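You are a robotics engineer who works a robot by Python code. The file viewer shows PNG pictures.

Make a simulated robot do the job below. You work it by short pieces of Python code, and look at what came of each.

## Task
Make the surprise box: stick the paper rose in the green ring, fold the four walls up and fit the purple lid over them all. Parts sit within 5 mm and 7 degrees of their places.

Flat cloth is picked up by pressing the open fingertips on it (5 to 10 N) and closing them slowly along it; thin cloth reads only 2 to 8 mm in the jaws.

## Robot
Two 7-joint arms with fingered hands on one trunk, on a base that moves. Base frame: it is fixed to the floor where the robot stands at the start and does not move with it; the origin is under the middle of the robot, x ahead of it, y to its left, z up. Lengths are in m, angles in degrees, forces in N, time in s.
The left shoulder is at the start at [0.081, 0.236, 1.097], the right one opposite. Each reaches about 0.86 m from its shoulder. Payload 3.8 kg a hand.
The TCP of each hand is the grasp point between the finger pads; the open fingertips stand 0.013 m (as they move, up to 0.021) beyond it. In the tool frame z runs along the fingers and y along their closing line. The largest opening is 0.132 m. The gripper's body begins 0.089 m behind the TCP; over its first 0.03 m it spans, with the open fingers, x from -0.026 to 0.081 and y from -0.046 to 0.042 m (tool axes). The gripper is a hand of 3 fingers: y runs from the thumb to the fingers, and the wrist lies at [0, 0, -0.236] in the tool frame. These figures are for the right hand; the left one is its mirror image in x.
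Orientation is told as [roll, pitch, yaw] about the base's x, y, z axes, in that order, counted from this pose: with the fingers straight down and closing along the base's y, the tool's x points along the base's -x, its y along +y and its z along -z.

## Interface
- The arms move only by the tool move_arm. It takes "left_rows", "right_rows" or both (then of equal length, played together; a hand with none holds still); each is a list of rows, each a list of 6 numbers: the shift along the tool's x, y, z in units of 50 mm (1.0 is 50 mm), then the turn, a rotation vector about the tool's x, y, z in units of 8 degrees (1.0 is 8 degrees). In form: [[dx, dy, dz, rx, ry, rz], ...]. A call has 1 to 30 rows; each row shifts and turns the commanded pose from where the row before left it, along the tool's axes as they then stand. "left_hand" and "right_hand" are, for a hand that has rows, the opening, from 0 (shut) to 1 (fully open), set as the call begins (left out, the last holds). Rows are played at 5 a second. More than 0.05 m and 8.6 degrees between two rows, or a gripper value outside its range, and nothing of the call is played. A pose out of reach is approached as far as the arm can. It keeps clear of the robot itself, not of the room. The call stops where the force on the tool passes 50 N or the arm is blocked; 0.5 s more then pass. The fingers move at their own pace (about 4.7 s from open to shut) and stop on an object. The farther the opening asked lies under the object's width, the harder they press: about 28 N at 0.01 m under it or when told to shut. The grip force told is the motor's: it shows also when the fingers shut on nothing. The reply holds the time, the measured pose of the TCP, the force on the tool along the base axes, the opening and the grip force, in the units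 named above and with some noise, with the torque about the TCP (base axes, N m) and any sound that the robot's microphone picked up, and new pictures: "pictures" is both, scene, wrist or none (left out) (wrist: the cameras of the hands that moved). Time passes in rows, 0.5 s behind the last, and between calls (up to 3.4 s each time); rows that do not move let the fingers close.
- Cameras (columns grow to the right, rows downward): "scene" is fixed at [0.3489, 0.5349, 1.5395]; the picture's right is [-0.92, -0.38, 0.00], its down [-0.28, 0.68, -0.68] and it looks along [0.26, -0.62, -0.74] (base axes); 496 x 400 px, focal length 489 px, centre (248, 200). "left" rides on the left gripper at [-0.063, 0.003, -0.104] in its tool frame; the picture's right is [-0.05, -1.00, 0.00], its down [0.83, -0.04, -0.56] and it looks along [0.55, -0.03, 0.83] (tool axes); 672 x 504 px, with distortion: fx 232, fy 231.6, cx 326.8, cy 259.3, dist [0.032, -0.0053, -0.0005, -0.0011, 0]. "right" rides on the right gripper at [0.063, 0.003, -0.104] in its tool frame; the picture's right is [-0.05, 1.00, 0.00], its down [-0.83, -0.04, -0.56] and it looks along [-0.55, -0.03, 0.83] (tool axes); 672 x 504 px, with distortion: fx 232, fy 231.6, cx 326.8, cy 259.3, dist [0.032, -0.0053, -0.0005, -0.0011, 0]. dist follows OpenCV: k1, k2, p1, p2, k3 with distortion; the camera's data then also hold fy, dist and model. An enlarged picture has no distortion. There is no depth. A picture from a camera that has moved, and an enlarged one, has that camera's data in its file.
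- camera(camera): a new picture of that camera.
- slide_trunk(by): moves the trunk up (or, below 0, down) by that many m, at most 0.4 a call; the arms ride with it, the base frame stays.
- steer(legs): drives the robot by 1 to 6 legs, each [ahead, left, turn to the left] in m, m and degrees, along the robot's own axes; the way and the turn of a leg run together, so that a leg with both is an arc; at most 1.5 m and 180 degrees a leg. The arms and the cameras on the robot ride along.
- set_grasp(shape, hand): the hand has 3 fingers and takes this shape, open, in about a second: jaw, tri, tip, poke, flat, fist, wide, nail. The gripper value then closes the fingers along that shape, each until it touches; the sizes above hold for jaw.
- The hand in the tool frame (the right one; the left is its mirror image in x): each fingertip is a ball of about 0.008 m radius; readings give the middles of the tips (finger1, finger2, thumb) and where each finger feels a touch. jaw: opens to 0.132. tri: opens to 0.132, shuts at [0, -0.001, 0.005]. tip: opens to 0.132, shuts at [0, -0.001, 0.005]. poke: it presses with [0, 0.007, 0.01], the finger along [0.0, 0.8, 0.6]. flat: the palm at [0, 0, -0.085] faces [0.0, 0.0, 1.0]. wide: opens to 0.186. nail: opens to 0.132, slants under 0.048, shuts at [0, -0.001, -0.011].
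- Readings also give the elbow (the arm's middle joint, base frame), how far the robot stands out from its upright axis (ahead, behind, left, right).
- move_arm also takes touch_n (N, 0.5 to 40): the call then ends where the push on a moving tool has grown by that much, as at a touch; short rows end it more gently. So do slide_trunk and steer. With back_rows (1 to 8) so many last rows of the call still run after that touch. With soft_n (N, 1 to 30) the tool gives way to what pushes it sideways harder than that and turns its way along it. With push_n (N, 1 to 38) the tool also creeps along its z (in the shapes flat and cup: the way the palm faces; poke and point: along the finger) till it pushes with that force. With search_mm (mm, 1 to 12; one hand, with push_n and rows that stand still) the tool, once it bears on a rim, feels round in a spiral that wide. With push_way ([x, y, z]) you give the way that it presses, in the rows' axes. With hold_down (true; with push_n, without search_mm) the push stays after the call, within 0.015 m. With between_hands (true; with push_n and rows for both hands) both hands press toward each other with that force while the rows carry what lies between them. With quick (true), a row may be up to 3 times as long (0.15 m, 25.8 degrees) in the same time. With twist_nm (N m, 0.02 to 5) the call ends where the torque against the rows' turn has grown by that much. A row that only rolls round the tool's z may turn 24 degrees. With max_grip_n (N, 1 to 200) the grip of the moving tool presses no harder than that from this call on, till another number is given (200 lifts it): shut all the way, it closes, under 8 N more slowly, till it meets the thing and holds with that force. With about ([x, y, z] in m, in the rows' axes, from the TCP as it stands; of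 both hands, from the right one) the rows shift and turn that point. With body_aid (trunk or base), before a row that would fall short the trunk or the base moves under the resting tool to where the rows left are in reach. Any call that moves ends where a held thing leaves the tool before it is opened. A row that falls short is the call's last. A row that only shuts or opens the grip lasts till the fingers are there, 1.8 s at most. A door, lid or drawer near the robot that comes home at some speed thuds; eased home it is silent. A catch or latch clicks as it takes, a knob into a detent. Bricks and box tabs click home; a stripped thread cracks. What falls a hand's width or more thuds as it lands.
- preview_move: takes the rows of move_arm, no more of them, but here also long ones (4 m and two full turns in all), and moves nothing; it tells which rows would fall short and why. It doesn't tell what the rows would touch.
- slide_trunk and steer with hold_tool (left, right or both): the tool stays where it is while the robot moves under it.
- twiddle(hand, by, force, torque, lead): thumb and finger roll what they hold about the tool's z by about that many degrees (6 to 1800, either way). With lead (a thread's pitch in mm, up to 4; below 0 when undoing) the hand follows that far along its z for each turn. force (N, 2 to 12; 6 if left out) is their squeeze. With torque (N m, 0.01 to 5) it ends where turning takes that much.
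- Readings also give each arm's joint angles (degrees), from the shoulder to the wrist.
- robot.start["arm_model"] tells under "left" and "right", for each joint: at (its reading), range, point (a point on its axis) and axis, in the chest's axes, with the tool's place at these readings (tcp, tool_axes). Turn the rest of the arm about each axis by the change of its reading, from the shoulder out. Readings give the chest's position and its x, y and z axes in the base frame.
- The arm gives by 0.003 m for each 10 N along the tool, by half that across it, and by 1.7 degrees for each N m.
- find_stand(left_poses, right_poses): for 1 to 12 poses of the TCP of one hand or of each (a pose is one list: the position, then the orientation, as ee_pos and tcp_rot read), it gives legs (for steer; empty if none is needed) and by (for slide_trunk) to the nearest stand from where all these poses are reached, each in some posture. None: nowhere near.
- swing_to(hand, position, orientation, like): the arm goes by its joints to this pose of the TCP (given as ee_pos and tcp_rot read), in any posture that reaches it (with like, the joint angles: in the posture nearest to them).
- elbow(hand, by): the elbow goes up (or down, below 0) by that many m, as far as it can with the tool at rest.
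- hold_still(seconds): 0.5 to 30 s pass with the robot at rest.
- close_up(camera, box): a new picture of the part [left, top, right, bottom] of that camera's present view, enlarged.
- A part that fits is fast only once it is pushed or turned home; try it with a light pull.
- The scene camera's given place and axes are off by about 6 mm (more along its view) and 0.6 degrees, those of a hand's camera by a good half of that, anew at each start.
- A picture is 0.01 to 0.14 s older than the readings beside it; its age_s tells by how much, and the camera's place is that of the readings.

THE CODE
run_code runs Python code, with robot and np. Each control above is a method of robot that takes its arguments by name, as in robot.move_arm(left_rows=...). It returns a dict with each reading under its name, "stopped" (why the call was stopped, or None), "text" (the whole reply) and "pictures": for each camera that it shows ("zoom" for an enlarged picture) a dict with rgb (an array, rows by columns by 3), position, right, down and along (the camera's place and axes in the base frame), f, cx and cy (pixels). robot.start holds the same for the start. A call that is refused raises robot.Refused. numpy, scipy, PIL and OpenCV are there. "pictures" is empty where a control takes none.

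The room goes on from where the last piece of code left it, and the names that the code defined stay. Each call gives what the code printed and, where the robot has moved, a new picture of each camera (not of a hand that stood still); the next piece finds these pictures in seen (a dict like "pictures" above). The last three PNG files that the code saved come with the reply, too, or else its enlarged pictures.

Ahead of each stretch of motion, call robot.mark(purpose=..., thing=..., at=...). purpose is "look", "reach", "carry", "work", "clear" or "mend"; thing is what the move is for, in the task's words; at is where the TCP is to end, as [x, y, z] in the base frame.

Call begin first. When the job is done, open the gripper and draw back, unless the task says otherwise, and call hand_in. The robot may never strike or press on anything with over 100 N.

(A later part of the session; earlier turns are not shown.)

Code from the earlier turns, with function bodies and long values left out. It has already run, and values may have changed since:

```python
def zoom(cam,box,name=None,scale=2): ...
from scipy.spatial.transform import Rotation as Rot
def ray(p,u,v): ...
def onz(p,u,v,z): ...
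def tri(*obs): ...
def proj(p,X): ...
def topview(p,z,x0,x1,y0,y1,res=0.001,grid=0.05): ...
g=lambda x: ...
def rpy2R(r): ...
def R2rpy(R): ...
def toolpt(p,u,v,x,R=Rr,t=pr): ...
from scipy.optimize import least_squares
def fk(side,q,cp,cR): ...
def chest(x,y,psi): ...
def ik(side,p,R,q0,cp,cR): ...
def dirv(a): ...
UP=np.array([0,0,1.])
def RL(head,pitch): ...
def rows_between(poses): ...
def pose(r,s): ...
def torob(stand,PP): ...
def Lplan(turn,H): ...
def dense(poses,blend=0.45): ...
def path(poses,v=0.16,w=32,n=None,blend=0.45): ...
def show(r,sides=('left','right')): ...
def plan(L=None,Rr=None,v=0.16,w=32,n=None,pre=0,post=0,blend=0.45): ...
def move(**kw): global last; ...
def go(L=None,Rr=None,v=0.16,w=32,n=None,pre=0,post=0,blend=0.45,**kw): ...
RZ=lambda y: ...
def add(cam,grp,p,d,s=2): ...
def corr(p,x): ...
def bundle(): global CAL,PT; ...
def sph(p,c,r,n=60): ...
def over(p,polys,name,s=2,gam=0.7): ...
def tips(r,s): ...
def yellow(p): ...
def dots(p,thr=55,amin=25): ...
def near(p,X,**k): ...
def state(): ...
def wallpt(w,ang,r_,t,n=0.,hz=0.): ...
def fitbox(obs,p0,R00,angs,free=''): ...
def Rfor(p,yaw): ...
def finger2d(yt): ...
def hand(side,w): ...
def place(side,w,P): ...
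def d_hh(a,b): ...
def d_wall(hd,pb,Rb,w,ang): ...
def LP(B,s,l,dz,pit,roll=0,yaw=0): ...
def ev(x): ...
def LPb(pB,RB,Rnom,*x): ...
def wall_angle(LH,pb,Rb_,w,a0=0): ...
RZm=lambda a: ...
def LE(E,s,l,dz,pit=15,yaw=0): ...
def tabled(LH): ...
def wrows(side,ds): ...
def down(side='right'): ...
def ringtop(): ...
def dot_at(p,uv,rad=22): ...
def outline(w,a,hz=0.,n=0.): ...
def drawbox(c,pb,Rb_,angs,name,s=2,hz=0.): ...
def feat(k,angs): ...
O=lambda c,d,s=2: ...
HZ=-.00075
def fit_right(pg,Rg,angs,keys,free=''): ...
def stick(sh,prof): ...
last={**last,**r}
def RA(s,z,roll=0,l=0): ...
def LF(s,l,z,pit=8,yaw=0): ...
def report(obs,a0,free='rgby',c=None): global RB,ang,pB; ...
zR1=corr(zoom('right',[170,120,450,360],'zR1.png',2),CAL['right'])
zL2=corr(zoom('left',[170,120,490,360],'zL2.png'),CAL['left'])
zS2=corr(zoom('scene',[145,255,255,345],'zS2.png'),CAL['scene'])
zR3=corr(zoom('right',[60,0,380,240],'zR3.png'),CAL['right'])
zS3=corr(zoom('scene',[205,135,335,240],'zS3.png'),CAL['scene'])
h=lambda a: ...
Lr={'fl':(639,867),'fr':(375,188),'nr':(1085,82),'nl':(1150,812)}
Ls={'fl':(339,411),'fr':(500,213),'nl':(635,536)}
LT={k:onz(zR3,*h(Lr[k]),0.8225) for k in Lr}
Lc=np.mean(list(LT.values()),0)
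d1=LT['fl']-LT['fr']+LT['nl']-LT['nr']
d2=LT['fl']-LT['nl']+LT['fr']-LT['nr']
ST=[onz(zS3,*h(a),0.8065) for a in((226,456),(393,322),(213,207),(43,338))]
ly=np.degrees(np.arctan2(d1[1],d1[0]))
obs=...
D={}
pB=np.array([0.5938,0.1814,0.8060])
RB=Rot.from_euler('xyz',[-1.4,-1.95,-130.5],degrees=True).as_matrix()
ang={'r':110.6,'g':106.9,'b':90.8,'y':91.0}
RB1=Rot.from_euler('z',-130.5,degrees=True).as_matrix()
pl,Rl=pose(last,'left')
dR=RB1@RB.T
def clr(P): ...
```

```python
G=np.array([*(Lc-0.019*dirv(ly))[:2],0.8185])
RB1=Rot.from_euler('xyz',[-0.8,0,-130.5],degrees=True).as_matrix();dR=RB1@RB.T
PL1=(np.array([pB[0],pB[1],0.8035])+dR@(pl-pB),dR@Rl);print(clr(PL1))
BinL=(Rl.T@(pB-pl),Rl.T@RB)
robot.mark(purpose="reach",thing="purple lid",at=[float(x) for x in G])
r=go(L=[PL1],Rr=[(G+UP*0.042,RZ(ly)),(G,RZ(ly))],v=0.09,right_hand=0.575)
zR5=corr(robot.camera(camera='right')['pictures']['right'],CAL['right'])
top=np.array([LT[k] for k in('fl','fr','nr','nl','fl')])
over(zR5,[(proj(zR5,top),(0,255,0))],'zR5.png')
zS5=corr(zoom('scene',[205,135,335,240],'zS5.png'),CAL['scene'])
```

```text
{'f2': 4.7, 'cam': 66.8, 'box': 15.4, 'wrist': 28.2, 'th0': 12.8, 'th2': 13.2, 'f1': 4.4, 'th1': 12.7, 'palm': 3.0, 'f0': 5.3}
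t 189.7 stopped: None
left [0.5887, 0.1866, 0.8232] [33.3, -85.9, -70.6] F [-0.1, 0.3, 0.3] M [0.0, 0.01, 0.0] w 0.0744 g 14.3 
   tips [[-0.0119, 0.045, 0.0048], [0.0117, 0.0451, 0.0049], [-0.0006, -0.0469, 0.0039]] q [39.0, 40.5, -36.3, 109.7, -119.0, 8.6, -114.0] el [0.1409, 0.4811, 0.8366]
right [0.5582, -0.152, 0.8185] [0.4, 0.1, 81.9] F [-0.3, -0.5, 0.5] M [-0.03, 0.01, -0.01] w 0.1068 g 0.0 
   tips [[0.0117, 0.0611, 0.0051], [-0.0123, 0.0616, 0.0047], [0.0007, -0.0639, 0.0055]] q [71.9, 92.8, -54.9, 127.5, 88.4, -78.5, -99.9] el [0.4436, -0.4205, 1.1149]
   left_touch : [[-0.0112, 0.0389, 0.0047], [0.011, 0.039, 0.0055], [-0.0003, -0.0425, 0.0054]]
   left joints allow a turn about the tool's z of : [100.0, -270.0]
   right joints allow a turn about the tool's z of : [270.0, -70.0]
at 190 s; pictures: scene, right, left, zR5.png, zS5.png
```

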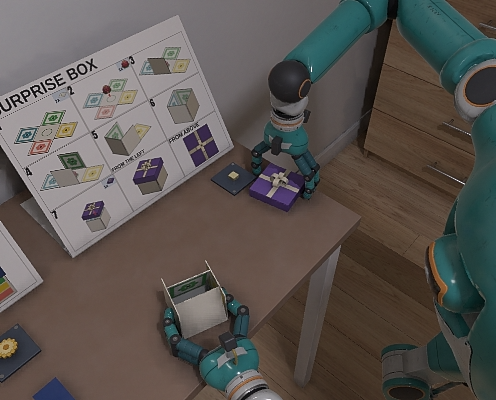

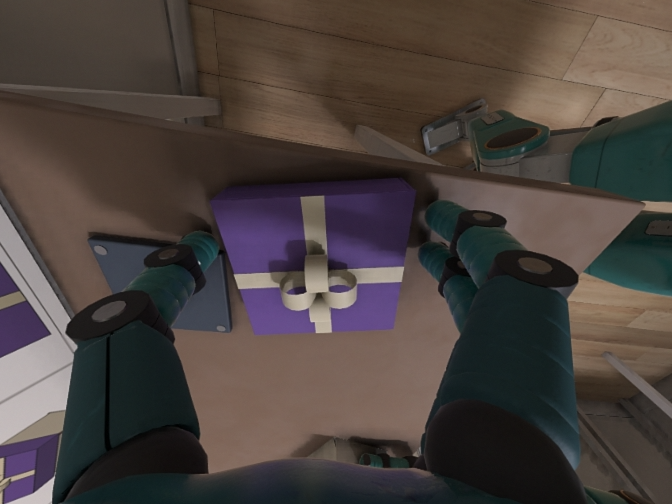

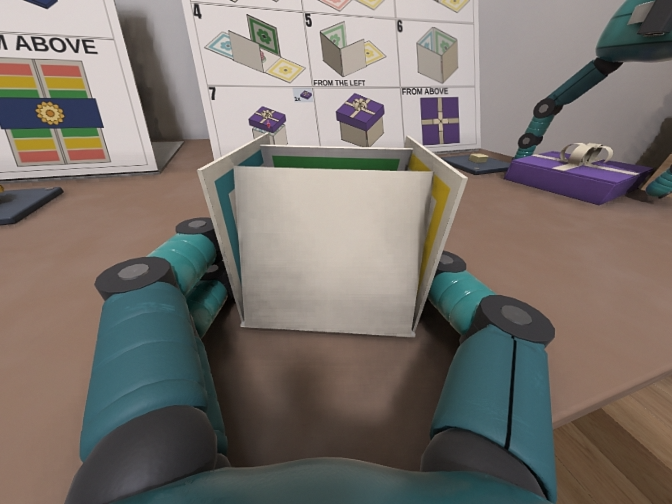

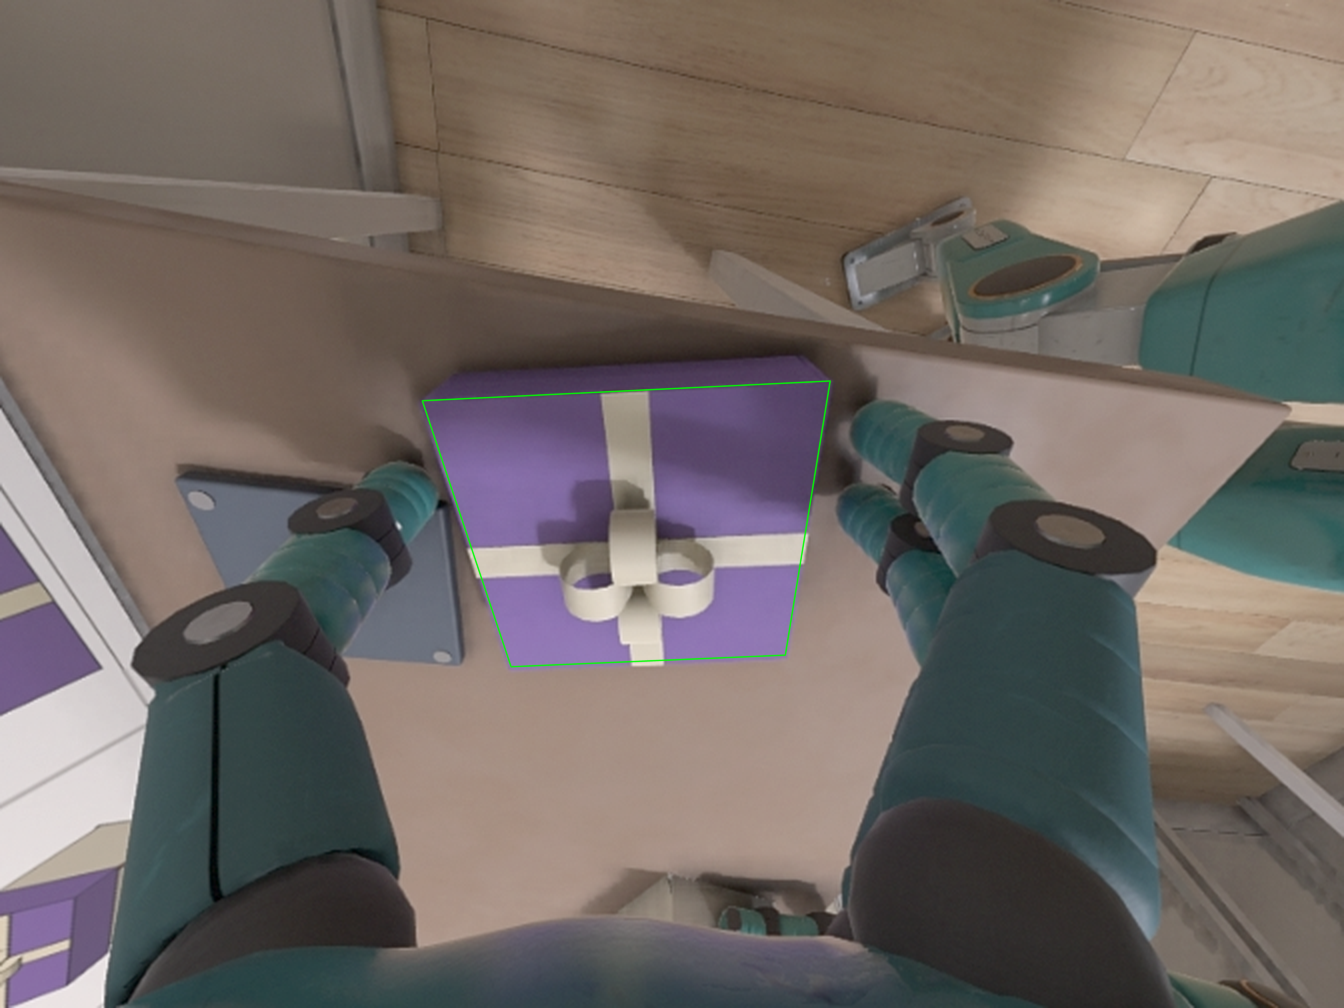

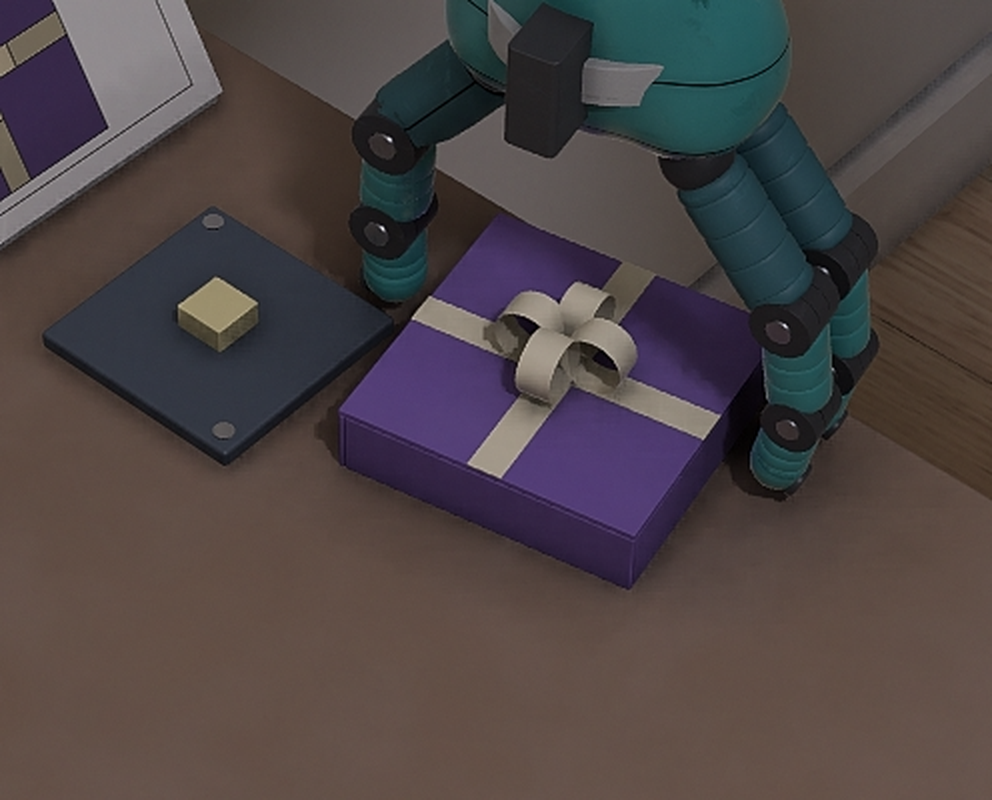

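```python
r=move(right_rows=[[0.]*6]*3,right_hand=0.40,max_grip_n=8)
print(r.get('right_touch'))
zR6=corr(zoom('right',[185,150,445,345],'zR6.png'),CAL['right'])
```

```text
t 191.1 stopped: None
right [0.5582, -0.152, 0.8186] [0.4, 0.2, 81.9] F [0.7, -0.8, 0.0] M [-0.04, 0.01, 0.03] w 0.0816 g 8.3 
   tips [[0.0122, 0.0461, 0.0049], [-0.0114, 0.0471, 0.0057], [-0.0001, -0.0548, 0.0035]] q [71.9, 92.8, -54.9, 127.5, 88.4, -78.5, -99.8] el [0.4436, -0.4205, 1.1149]
   left_mean force : [-0.06, 0.02, 0.02]
   left_touch : [[-0.0118, 0.0389, 0.005], [0.0106, 0.0389, 0.0045], [-0.0005, -0.0415, 0.0043]]
   right_mean force : [-0.4, -0.09, 0.26]
   right_touch : [[0.012, 0.0416, 0.0053], [-0.0118, 0.0404, 0.0048], [-0.0004, -0.0469, 0.0026]]
   right joints allow a turn about the tool's z of : [270.0, -70.0]
[[0.012, 0.0416, 0.0053], [-0.0118, 0.0404, 0.0048], [-0.0004, -0.0469, 0.0026]]
at 191 s; pictures: scene, right, zR6.png
```

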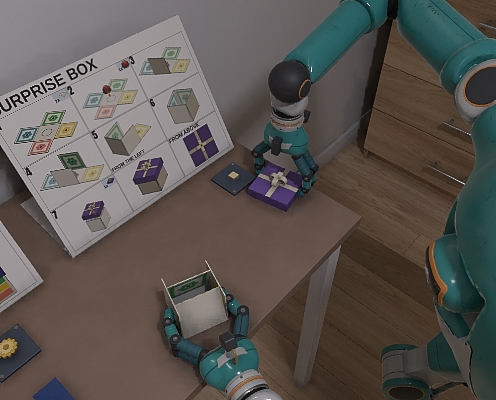

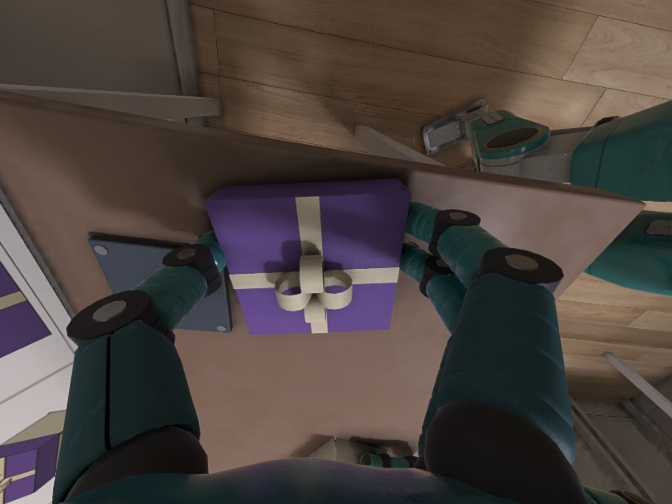

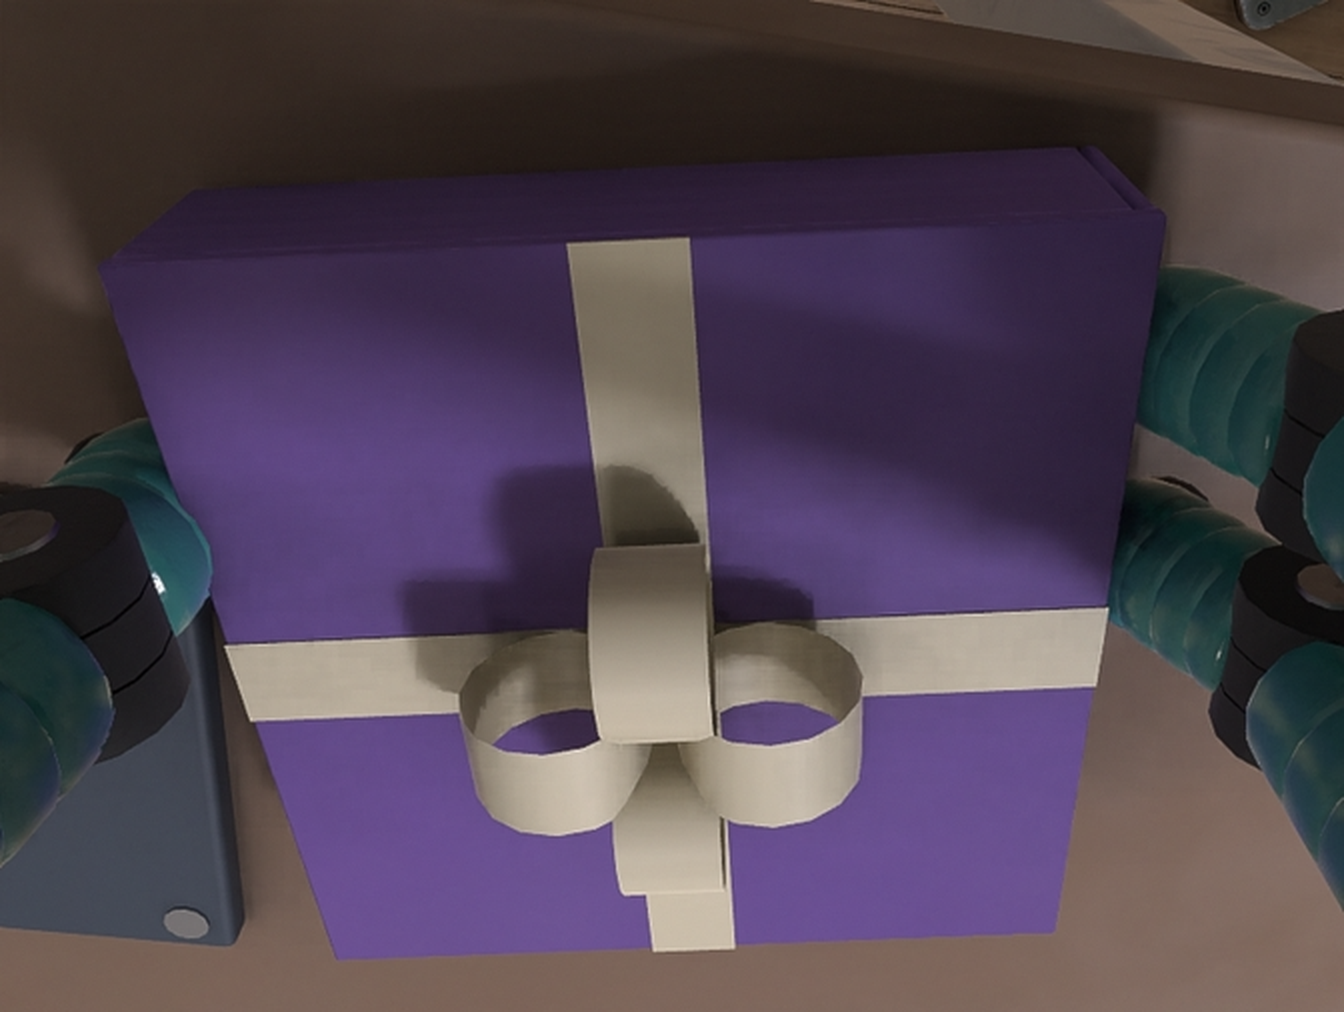

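```python
HW=0.04415;LH=0.0213
def fitlid(obs,p0,R00):
    un=lambda x:(p0+x[:3],Rot.from_rotvec(x[3:]).as_matrix()@R00)
    def f(x):
        p,R=un(x);return np.concatenate([(proj(c,p+R@np.array([k[0]*HW,k[1]*HW,-k[2]*LH]))[0]-uv)/c['f']*1000 for c,k,uv in obs])
    s=least_squares(f,np.zeros(6));return (*un(s.x),np.sqrt(np.mean(s.fun**2)))
# lid frame like the box frame: x toward the right camera (yellow), y toward the thumb (green)
ob=O(zR6,{(1,1,0):(100,266),(1,-1,0):(1166,212),(-1,-1,0):(1056,932),(-1,1,0):(336,960),(1,1,1):(192,191),(1,-1,1):(1094,147)})
pD,RD,er=fitlid(ob,Lc,Rot.from_euler('z',ly-180,degrees=True).as_matrix());print(pD,Rot.from_matrix(RD).as_euler('xyz',degrees=True),er)
pr,Rr_=pose(last,'right');DinR=(Rr_.T@(pD-pr),Rr_.T@RD);print(DinR[0])
pl,Rl=pose(last,'left');pB=pl+Rl@BinL[0];RB=Rl@BinL[1];print(pB,Rot.from_matrix(RB).as_euler('xyz',degrees=True))
def lidTCP(hgt,dx=0,dy=0):
    pd=pB+RB@np.array([dx,dy,0.0693+0.0015+hgt]);R=RB@DinR[1].T;return (pd-R@DinR[0],R)
T=lidTCP(0.032);print(T[0],R2rpy(T[1]))
hl=place('left',0.0744,pose(last,'left'))
print([d_hh(place('right',w,lidTCP(hh)),hl) for w,hh in((.088,.032),(.088,0),(.11,0))])
way=[(pr+UP*0.045,Rr_),(np.array([0.572,0.0,0.925]),RZ(66)),lidTCP(0.052),T]
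for Q in path([pose(last,'right')]+way,0.15,32,None,0.45):
    print((RB.T@(Q[0]+Q[1]@DinR[0]-pB)-[0,0,LH+0.0693]).round(4),d_hh(place('right',.088,Q),hl))
```

```text
[ 0.5633 -0.1347  0.8241] [  0.2215   0.2335 -98.412 ] 0.7644454651614484
[-0.0178 -0.0026 -0.0056]
[0.594  0.1809 0.8029] [  -0.8797    0.0456 -130.6782]
[0.5814 0.168  0.9003] [ 1.5023  0.3818 49.642 ]
[(33, 'f1', 'cam'), (27, 'f1', 'cam'), (21, 'f1', 'cam')]
[ 0.2593  0.1821 -0.0664] (269, 'f1', 'th2')
[ 0.2593  0.1819 -0.0546] (269, 'f1', 'th2')
[ 0.2579  0.1807 -0.031 ] (270, 'f2', 'th2')
[ 0.2402  0.1686 -0.0124] (249, 'f2', 'th2')
[ 0.2175  0.1533 -0.0016] (222, 'f2', 'th2')
[0.1948 0.138  0.0093] (197, 'f2', 'th2')
[0.172  0.1226 0.0194] (173, 'f2', 'th2')
[0.1488 0.1066 0.0272] (149, 'f2', 'th2')
[0.1252 0.0902 0.0326] (128, 'f2', 'th2')
[0.1015 0.0734 0.0355] (108, 'f2', 'th1')
[0.0778 0.0564 0.0359] (91, 'f2', 'th1')
[0.0543 0.0394 0.0348] (80, 'f2', 'th1')
[0.0307 0.0223 0.0337] (67, 'f2', 'cam')
[0.0087 0.0064 0.0326] (45, 'f2', 'cam')
[ 0.     -0.      0.0215] (35, 'f2', 'cam')
[ 0.     -0.      0.0122] (33, 'f1', 'cam')
at 191 s; pictures: none, as the robot has not moved
```

```python
robot.mark(purpose="carry",thing="purple lid",at=[float(x) for x in lidTCP(0)[0]])
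r=go(Rr=way,v=0.15)
zR7=corr(zoom('right',[185,125,465,345],'zR7.png'),CAL['right'])
zL7=corr(zoom('left',[130,20,530,345],'zL7.png'),CAL['left'])
zS7=corr(zoom('scene',[135,235,265,340],'zS7.png'),CAL['scene'])
```

```text
t 194.5 stopped: None
right [0.5804, 0.1679, 0.901] [1.4, 0.0, 49.7] F [0.4, 0.4, -0.6] M [-0.03, -0.02, 0.0] w 0.0813 g 8.0 
   tips [[0.0122, 0.0461, 0.0049], [-0.0114, 0.0471, 0.0057], [-0.0001, -0.0548, 0.0035]] q [106.0, 38.1, -62.2, 89.4, 87.8, -98.9, -48.8] el [0.5588, -0.1291, 1.0858]
   left_touch : [[-0.0124, 0.0381, 0.005], [0.0111, 0.039, 0.0049], [0.0, -0.042, 0.0045]]
   right_touch : [[0.0119, 0.0409, 0.0045], [-0.0111, 0.0414, 0.005], [-0.0001, -0.0477, 0.0009]]
   right joints allow a turn about the tool's z of : [220.0, -120.0]
at 195 s; pictures: scene, right, zR7.png, zL7.png, zS7.png
```

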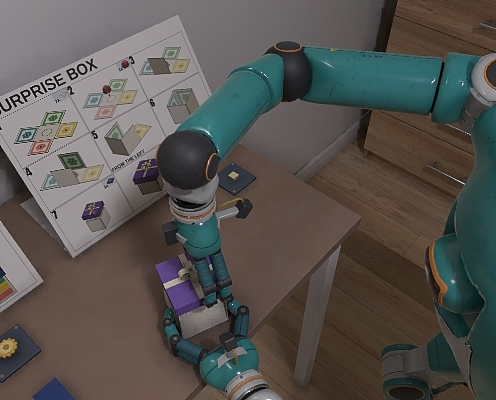

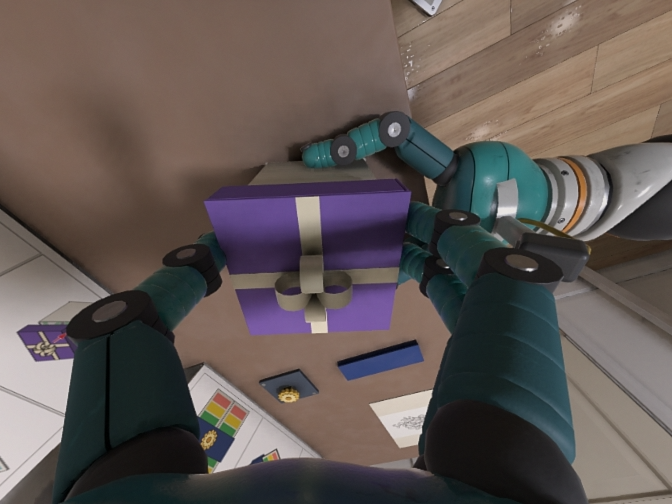

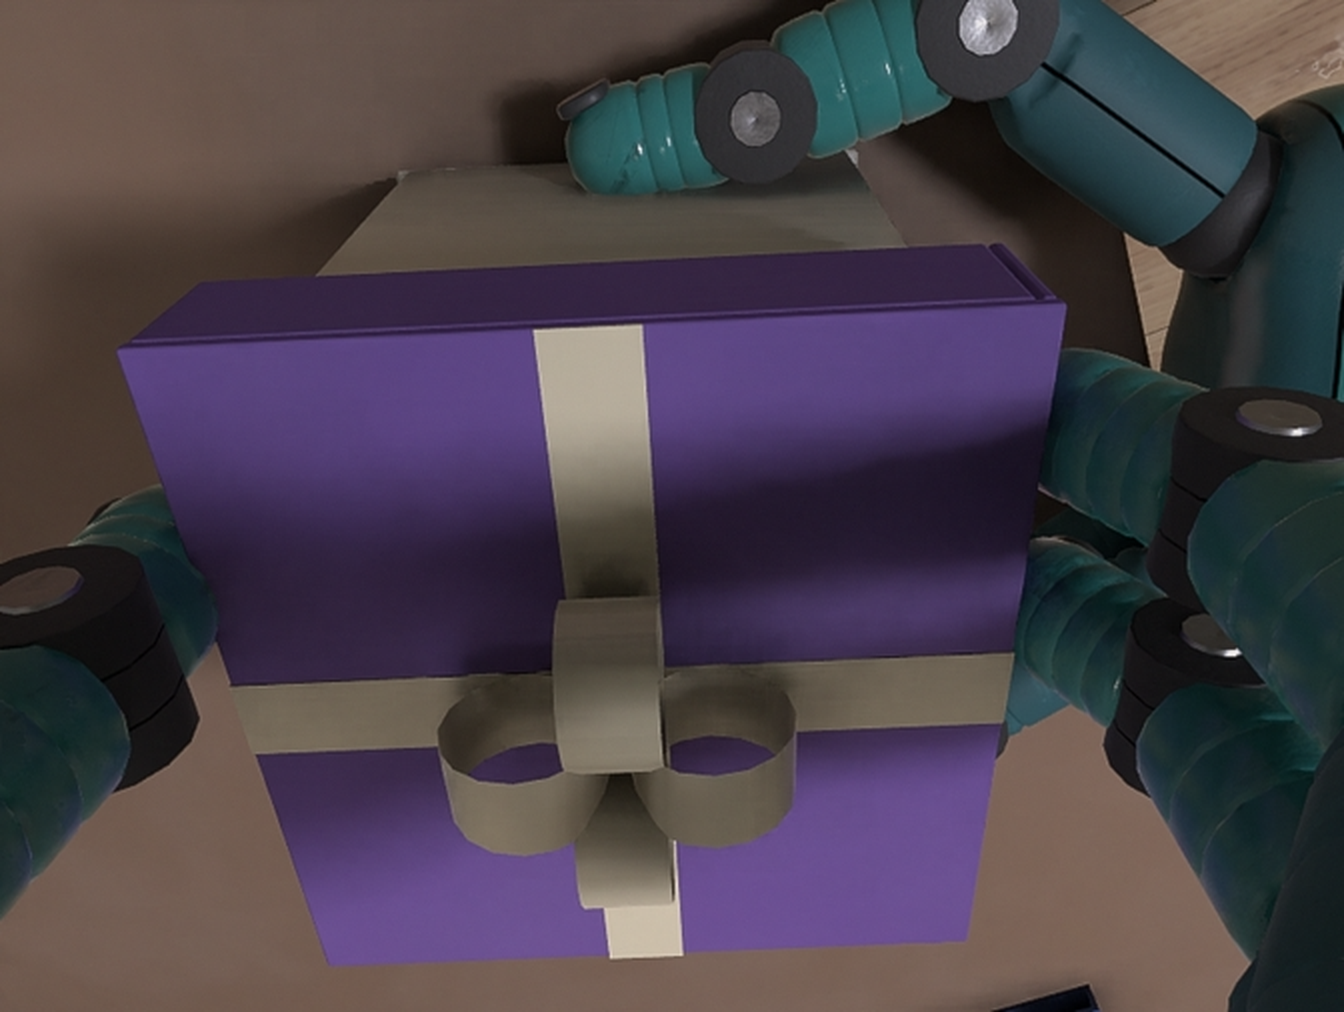

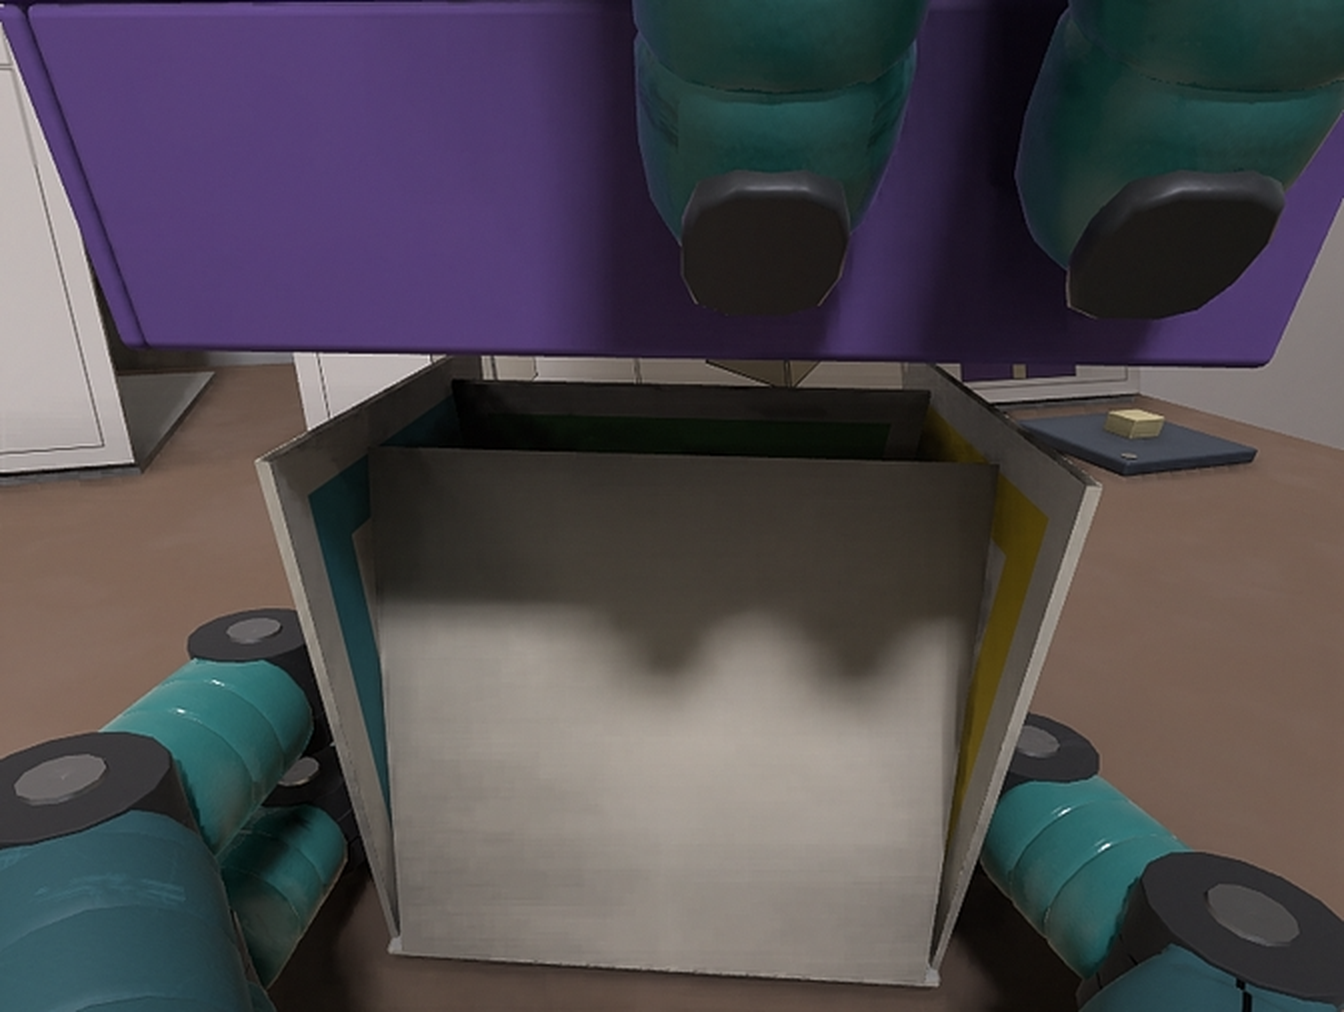

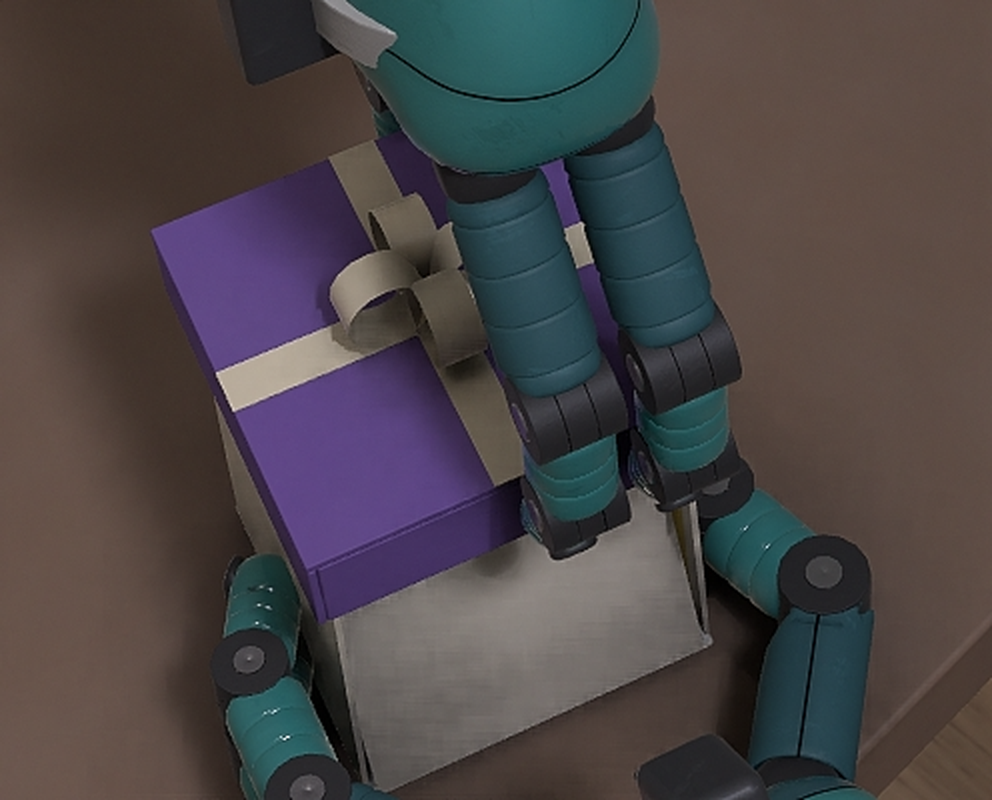

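```python
obL=O(zL7,{'b1':(270,462),'b3':(255,461),'y2':(1087,486),'y4':(1103,487),'r4':(369,447),'r3':(998,465),'g1':(453,382),'g2':(930,394),'r6':(403,952),'r5':(924,980)})
pb_,Rb_,a_,er=fitbox(obL,pB,RB,ang,'rgby');print(pb_,Rot.from_matrix(Rb_).as_euler('xyz',degrees=True),a_,er)
ob=O(zR7,{(1,1,0):(118,350),(1,-1,0):(1066,303),(-1,-1,0):(969,941),(-1,1,0):(328,966),(1,1,1):(201,283),(1,-1,1):(1001,243)})
pD,RD,er=fitlid(ob,pB+UP*.1,RB);print('lid',pD,Rot.from_matrix(RD).as_euler('xyz',degrees=True),er)
pr,Rr_=pose(last,'right');DinR=(Rr_.T@(pD-pr),Rr_.T@RD);print(DinR[0])
print('lid(R) in box(L)',Rb_.T@(pD-pb_),Rot.from_matrix(Rb_.T@RD).as_euler('xyz',degrees=True))
# left camera only: translation of the lid
lp=lambda p,R,k:p+R@np.array([k[0]*HW,k[1]*HW,-k[2]*LH])
ol=O(zL7,{(-1,-1,1):(122,348),(1,-1,1):(1272,368)})
s=least_squares(lambda x:np.concatenate([proj(c,lp(pD+x,RD,k))[0]-uv for c,k,uv in ol]),np.zeros(3));print('L only',Rb_.T@(pD+s.x-pb_),s.fun)
os_=O(zS7,{(-1,1,0):(151,231),(-1,-1,0):(306,567),(-1,-1,1):(319,624)})
print([ (proj(c,lp(pD,RD,k))[0]-uv).round(1) for c,k,uv in os_],[ (proj(c,lp(pD+s.x,RD,k))[0]-uv).round(1) for c,k,uv in os_], proj(zS7,pb_+Rb_@feat('r6',a_))*2,proj(zS7,pb_+Rb_@feat('r5',a_))*2)
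# right camera only: the yellow wall's side edges, in the lid's frame
for uv in ((317,276),(400,182),(906,246),(856,166)):
    o,d=ray(zR7,*h(uv));o=RD.T@(o-pD);d=RD.T@d
    print(uv,[(o+d*(x-o[0])/d[0]).round(4) for x in(0.039,0.040,0.041)])
```

```text
[0.5919 0.1815 0.8045] [  -1.1741    0.075  -130.3145] {'r': np.float64(110.3754942164948), 'g': np.float64(106.4746017105005), 'b': np.float64(90.69670068105371), 'y': np.float64(90.89409980505168)} 0.8015904010074658
lid [0.5936 0.1798 0.9062] [  -0.7985    0.1634 -130.6447] 1.0399734385643054
[-0.0177 -0.0023 -0.0052]
lid(R) in box(L) [-0.      0.0003  0.1017] [ 0.3759  0.0952 -0.3283]
L only [ 0.0009 -0.0014  0.1017] [ 0.0679 -2.5988 -0.0633  2.4233]
[array([-1.7, -2.7]), array([-1.8, -1.9]), array([-2. , -1.8])] [array([ 1.9, -0.6]), array([2.2, 0.7]), array([1.9, 0.7])] [[383.3118 794.4998]] [[707.5154 646.0062]]
(317, 276) [array([ 0.039 ,  0.0378, -0.0414]), array([ 0.04  ,  0.0366, -0.0376]), array([ 0.041 ,  0.0353, -0.0338])]
(400, 182) [array([ 0.039 ,  0.0389, -0.099 ]), array([ 0.04  ,  0.0376, -0.0937]), array([ 0.041 ,  0.0363, -0.0883])]
(906, 246) [array([ 0.039 , -0.0378, -0.0416]), array([ 0.04  , -0.037 , -0.0378]), array([ 0.041 , -0.0362, -0.0341])]
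(856, 166) [array([ 0.039 , -0.0391, -0.0928]), array([ 0.04  , -0.0383, -0.0877]), array([ 0.041 , -0.0375, -0.0825])]
at 195 s; pictures: none, as the robot has not moved
```

```python
pB,RB,ang=pb_,Rb_,a_
steps=[3,4.5,2.5,2,2.5,4,4,3,2,1.3,1.2,1.2,1.2,1.2,1.2]
ds=[-RB[:,2]*s/1000 for s in steps];ds[0]=ds[0]+RB@np.array([-0.0004,0.0002,0])
robot.mark(purpose="carry",thing="purple lid",at=[float(x) for x in pr-RB[:,2]*0.032])
r=move(right_rows=wrows('right',ds),touch_n=3)
print(r['text'])
zL8=corr(zoom('left',[130,45,530,345],'zL8.png'),CAL['left'])
zR8=corr(zoom('right',[185,125,465,345],'zR8.png'),CAL['right'])
```

```text
t 198.1 stopped: stopped in row 15 (right hand): the force on the tool changed by as much as was asked; the commanded pose now lies on the row's line, as far along as the tool got
right [0.5797, 0.1693, 0.8688] [1.4, 0.0, 49.7] F [-1.0, 0.2, 1.1] M [0.0, 0.0, -0.02] w 0.0813 g 7.9 
   tips [[0.0122, 0.0461, 0.0049], [-0.0114, 0.0471, 0.0057], [-0.0001, -0.0548, 0.0035]] q [103.1, 37.4, -63.6, 89.7, 85.1, -96.4, -49.0] el [0.5593, -0.1279, 1.0697]
   left_touch : [[-0.012, 0.0393, 0.0047], [0.0108, 0.0383, 0.0043], [-0.0003, -0.0421, 0.0054]]
   right_touch : [[0.0126, 0.0406, 0.0044], [-0.011, 0.0406, 0.0044], [-0.0002, -0.0466, 0.0021]]
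   right joints allow a turn about the tool's z of : [220.0, -120.0]
   stopped in row 15 (right hand) : the force on the tool changed by as much as was asked; the commanded pose now lies on the row's line, as far along as the tool got
t: 198.1
left_ee_pos: [0.5885, 0.1864, 0.8227]
left_tcp_rot: [32.9, -86.1, -70.1]
left_wrist_force: [-0.2, 0.8, -0.2]
left_moment: [-0.03, 0.01, -0.03]
left_width: 0.0744
left_gripper_force: 14.9
left_shape: jaw
left_fingertips: [[-0.0119, 0.045, 0.0048], [0.0117, 0.0451, 0.0049], [-0.0006, -0.0469, 0.0039]]
left_touch: [[-0.012, 0.0393, 0.0047], [0.0108, 0.0383, 0.0043], [-0.0003, -0.0421, 0.0054]]
left_joint angles: [39.1, 40.6, -36.4, 109.7, -118.9, 8.5, -114.0]
left_elbow: [0.1437, 0.4814, 0.8359]
right_ee_pos: [0.5797, 0.1693, 0.8688]
right_tcp_rot: [1.4, 0.0, 49.7]
right_wrist_force: [-1.0, 0.2, 1.1]
right_moment: [0.0, 0.0, -0.02]
right_width: 0.0813
right_gripper_force: 7.9
right_shape: wide
right_fingertips: [[0.0122, 0.0461, 0.0049], [-0.0114, 0.0471, 0.0057], [-0.0001, -0.0548, 0.0035]]
right_touch: [[0.0126, 0.0406, 0.0044], [-0.011, 0.0406, 0.0044], [-0.0002, -0.0466, 0.0021]]
right_joint angles: [103.1, 37.4, -63.6, 89.7, 85.1, -96.4, -49.0]
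right_elbow: [0.5593, -0.1279, 1.0697]
right joints allow a turn about the tool's z of: [220.0, -120.0]
trunk travel left (down, up): [-0.394, 0.087]
robot x, y, heading: [0.0888, 0.0297, 17.2]
stands out: [0.572, 0.28, 0.49, 0.358]
chest position: [0.1238, 0.0424, 1.0948]
chest axes: [[0.8684, 0.2696, -0.4161], [-0.2965, 0.955, 0.0], [0.3974, 0.1234, 0.9093]]
stopped in row 15 (right hand): the force on the tool changed by as much as was asked; the commanded pose now lies on the row's line, as far along as the tool got
at 198 s; pictures: scene, right, zL8.png, zR8.png
```

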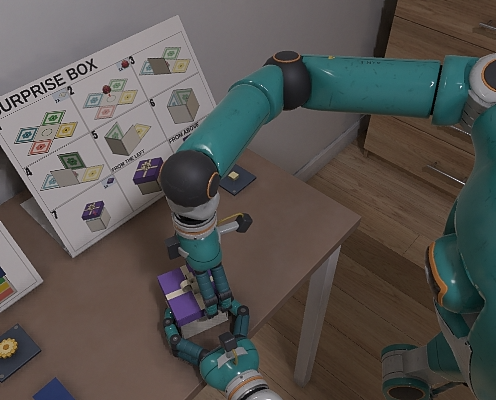

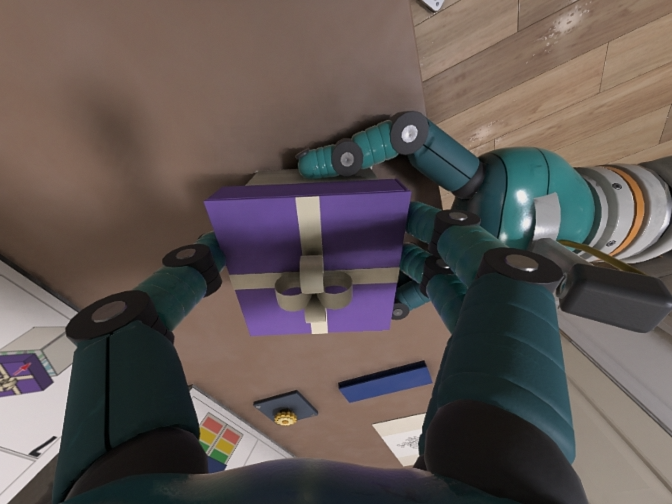

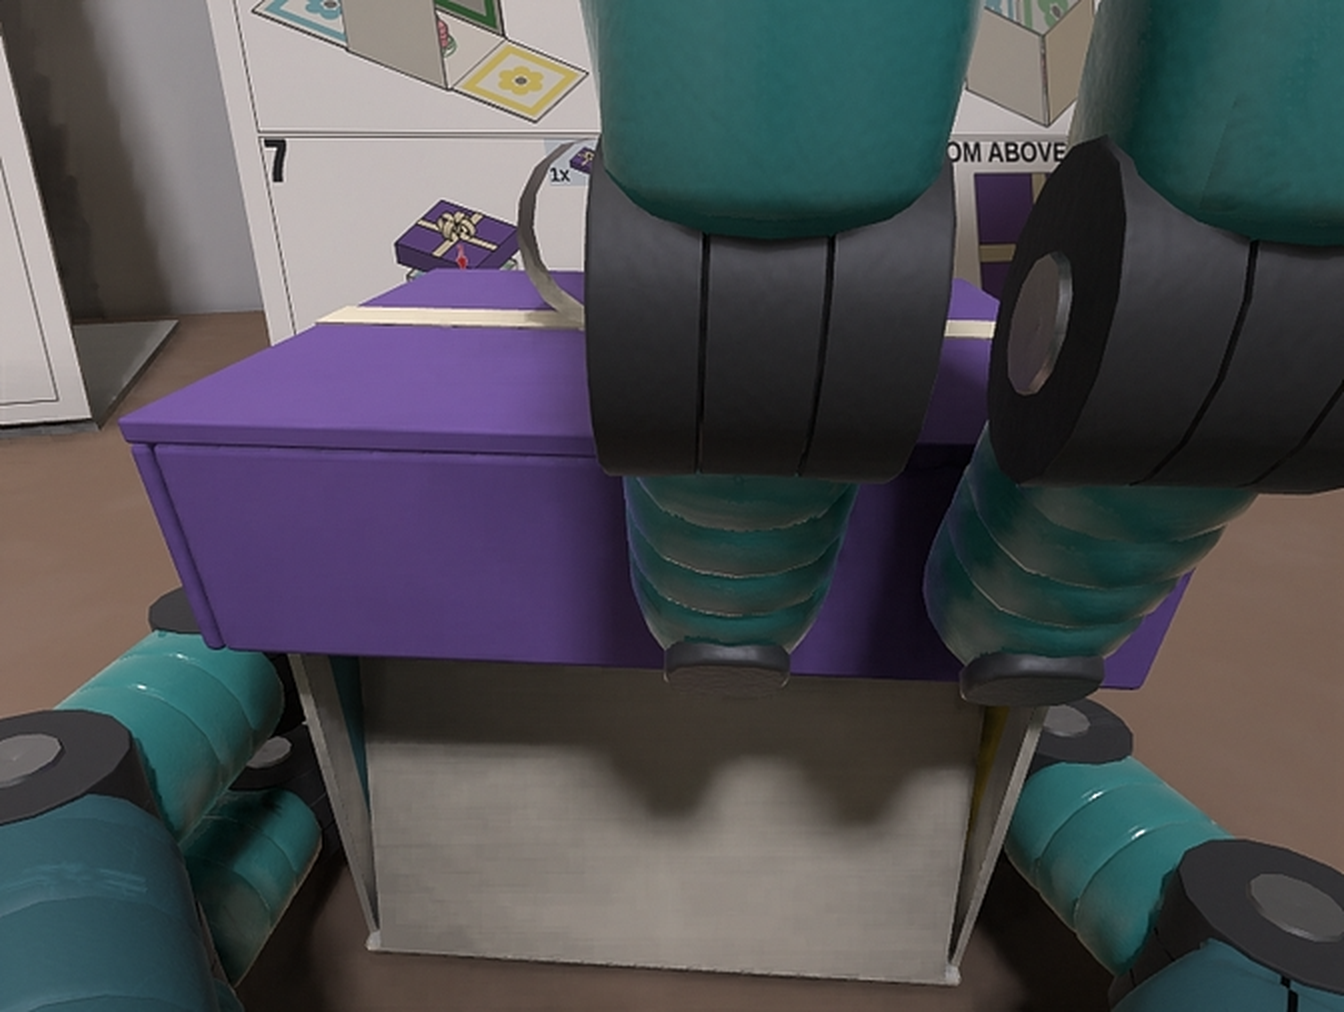

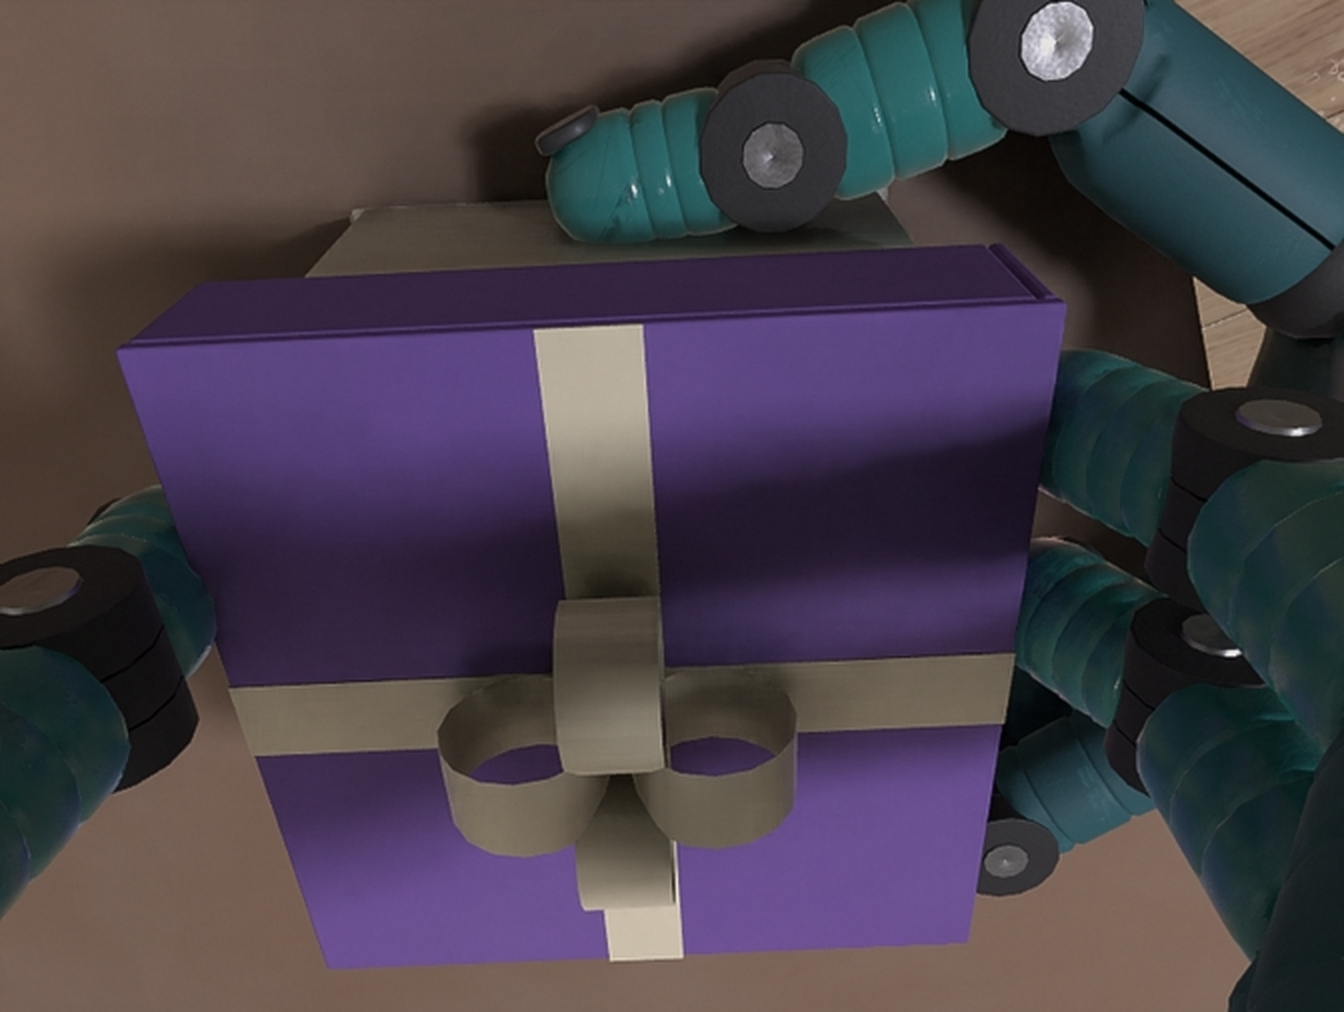

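```python
robot.mark(purpose="clear",thing="box walls",at=[float(x) for x in pose(last,'left')[0]])
r=move(left_rows=[[0.]*6]*6,right_rows=wrows('right',[UP*0.001])+[[0.]*6]*5,left_hand=0.78)
print(r['text'])
zL9=corr(zoom('left',[130,45,530,345],'zL9.png'),CAL['left'])
zR9=corr(zoom('right',[185,125,465,345],'zR9.png'),CAL['right'])
zS9=corr(zoom('scene',[140,250,260,345],'zS9.png'),CAL['scene'])
```

```text
t 199.5 stopped: None
left [0.5885, 0.1864, 0.8227] [32.9, -86.0, -70.1] F [0.0, 0.7, -0.2] M [0.02, 0.01, -0.04] w 0.1017 g 0.0 
   tips [[-0.0115, 0.059, 0.0056], [0.0118, 0.0591, 0.0046], [-0.0002, -0.0602, 0.0035]] q [39.0, 40.5, -36.3, 109.7, -118.9, 8.6, -114.0] el [0.1424, 0.4797, 0.8365]
right [0.5807, 0.1691, 0.8701] [1.4, 0.0, 49.7] F [0.4, 0.9, -0.9] M [-0.02, 0.02, -0.05] w 0.0813 g 7.8 
   tips [[0.0122, 0.0461, 0.0049], [-0.0114, 0.0471, 0.0057], [-0.0001, -0.0548, 0.0035]] q [103.1, 37.5, -63.5, 89.7, 85.1, -96.5, -49.1] el [0.5536, -0.1321, 1.073]
   left_mean force : [-0.13, -0.05, -0.17]
   right_mean force : [-0.21, -0.02, 0.25]
   right_touch : [[0.013, 0.0411, 0.0055], [-0.011, 0.04, 0.0056], [0.0001, -0.0471, 0.0021]]
   left joints allow a turn about the tool's z of : [100.0, -270.0]
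   right joints allow a turn about the tool's z of : [220.0, -120.0]
t: 199.5
left_ee_pos: [0.5885, 0.1864, 0.8227]
left_tcp_rot: [32.9, -86.0, -70.1]
left_wrist_force: [0.0, 0.7, -0.2]
left_mean force: [-0.13, -0.05, -0.17]
left_moment: [0.02, 0.01, -0.04]
left_width: 0.1017
left_gripper_force: 0.0
left_shape: jaw
left_fingertips: [[-0.0115, 0.059, 0.0056], [0.0118, 0.0591, 0.0046], [-0.0002, -0.0602, 0.0035]]
left_joint angles: [39.0, 40.5, -36.3, 109.7, -118.9, 8.6, -114.0]
left_elbow: [0.1424, 0.4797, 0.8365]
right_ee_pos: [0.5807, 0.1691, 0.8701]
right_tcp_rot: [1.4, 0.0, 49.7]
right_wrist_force: [0.4, 0.9, -0.9]
right_mean force: [-0.21, -0.02, 0.25]
right_moment: [-0.02, 0.02, -0.05]
right_width: 0.0813
right_gripper_force: 7.8
right_shape: wide
right_fingertips: [[0.0122, 0.0461, 0.0049], [-0.0114, 0.0471, 0.0057], [-0.0001, -0.0548, 0.0035]]
right_touch: [[0.013, 0.0411, 0.0055], [-0.011, 0.04, 0.0056], [0.0001, -0.0471, 0.0021]]
right_joint angles: [103.1, 37.5, -63.5, 89.7, 85.1, -96.5, -49.1]
right_elbow: [0.5536, -0.1321, 1.073]
left joints allow a turn about the tool's z of: [100.0, -270.0]
right joints allow a turn about the tool's z of: [220.0, -120.0]
trunk travel left (down, up): [-0.394, 0.087]
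robot x, y, heading: [0.0888, 0.0297, 17.2]
stands out: [0.584, 0.28, 0.49, 0.359]
chest position: [0.1239, 0.0424, 1.0948]
chest axes: [[0.8684, 0.2696, -0.4162], [-0.2965, 0.955, 0.0], [0.3975, 0.1234, 0.9093]]
at 200 s; pictures: scene, left, zL9.png, zR9.png, zS9.png
```

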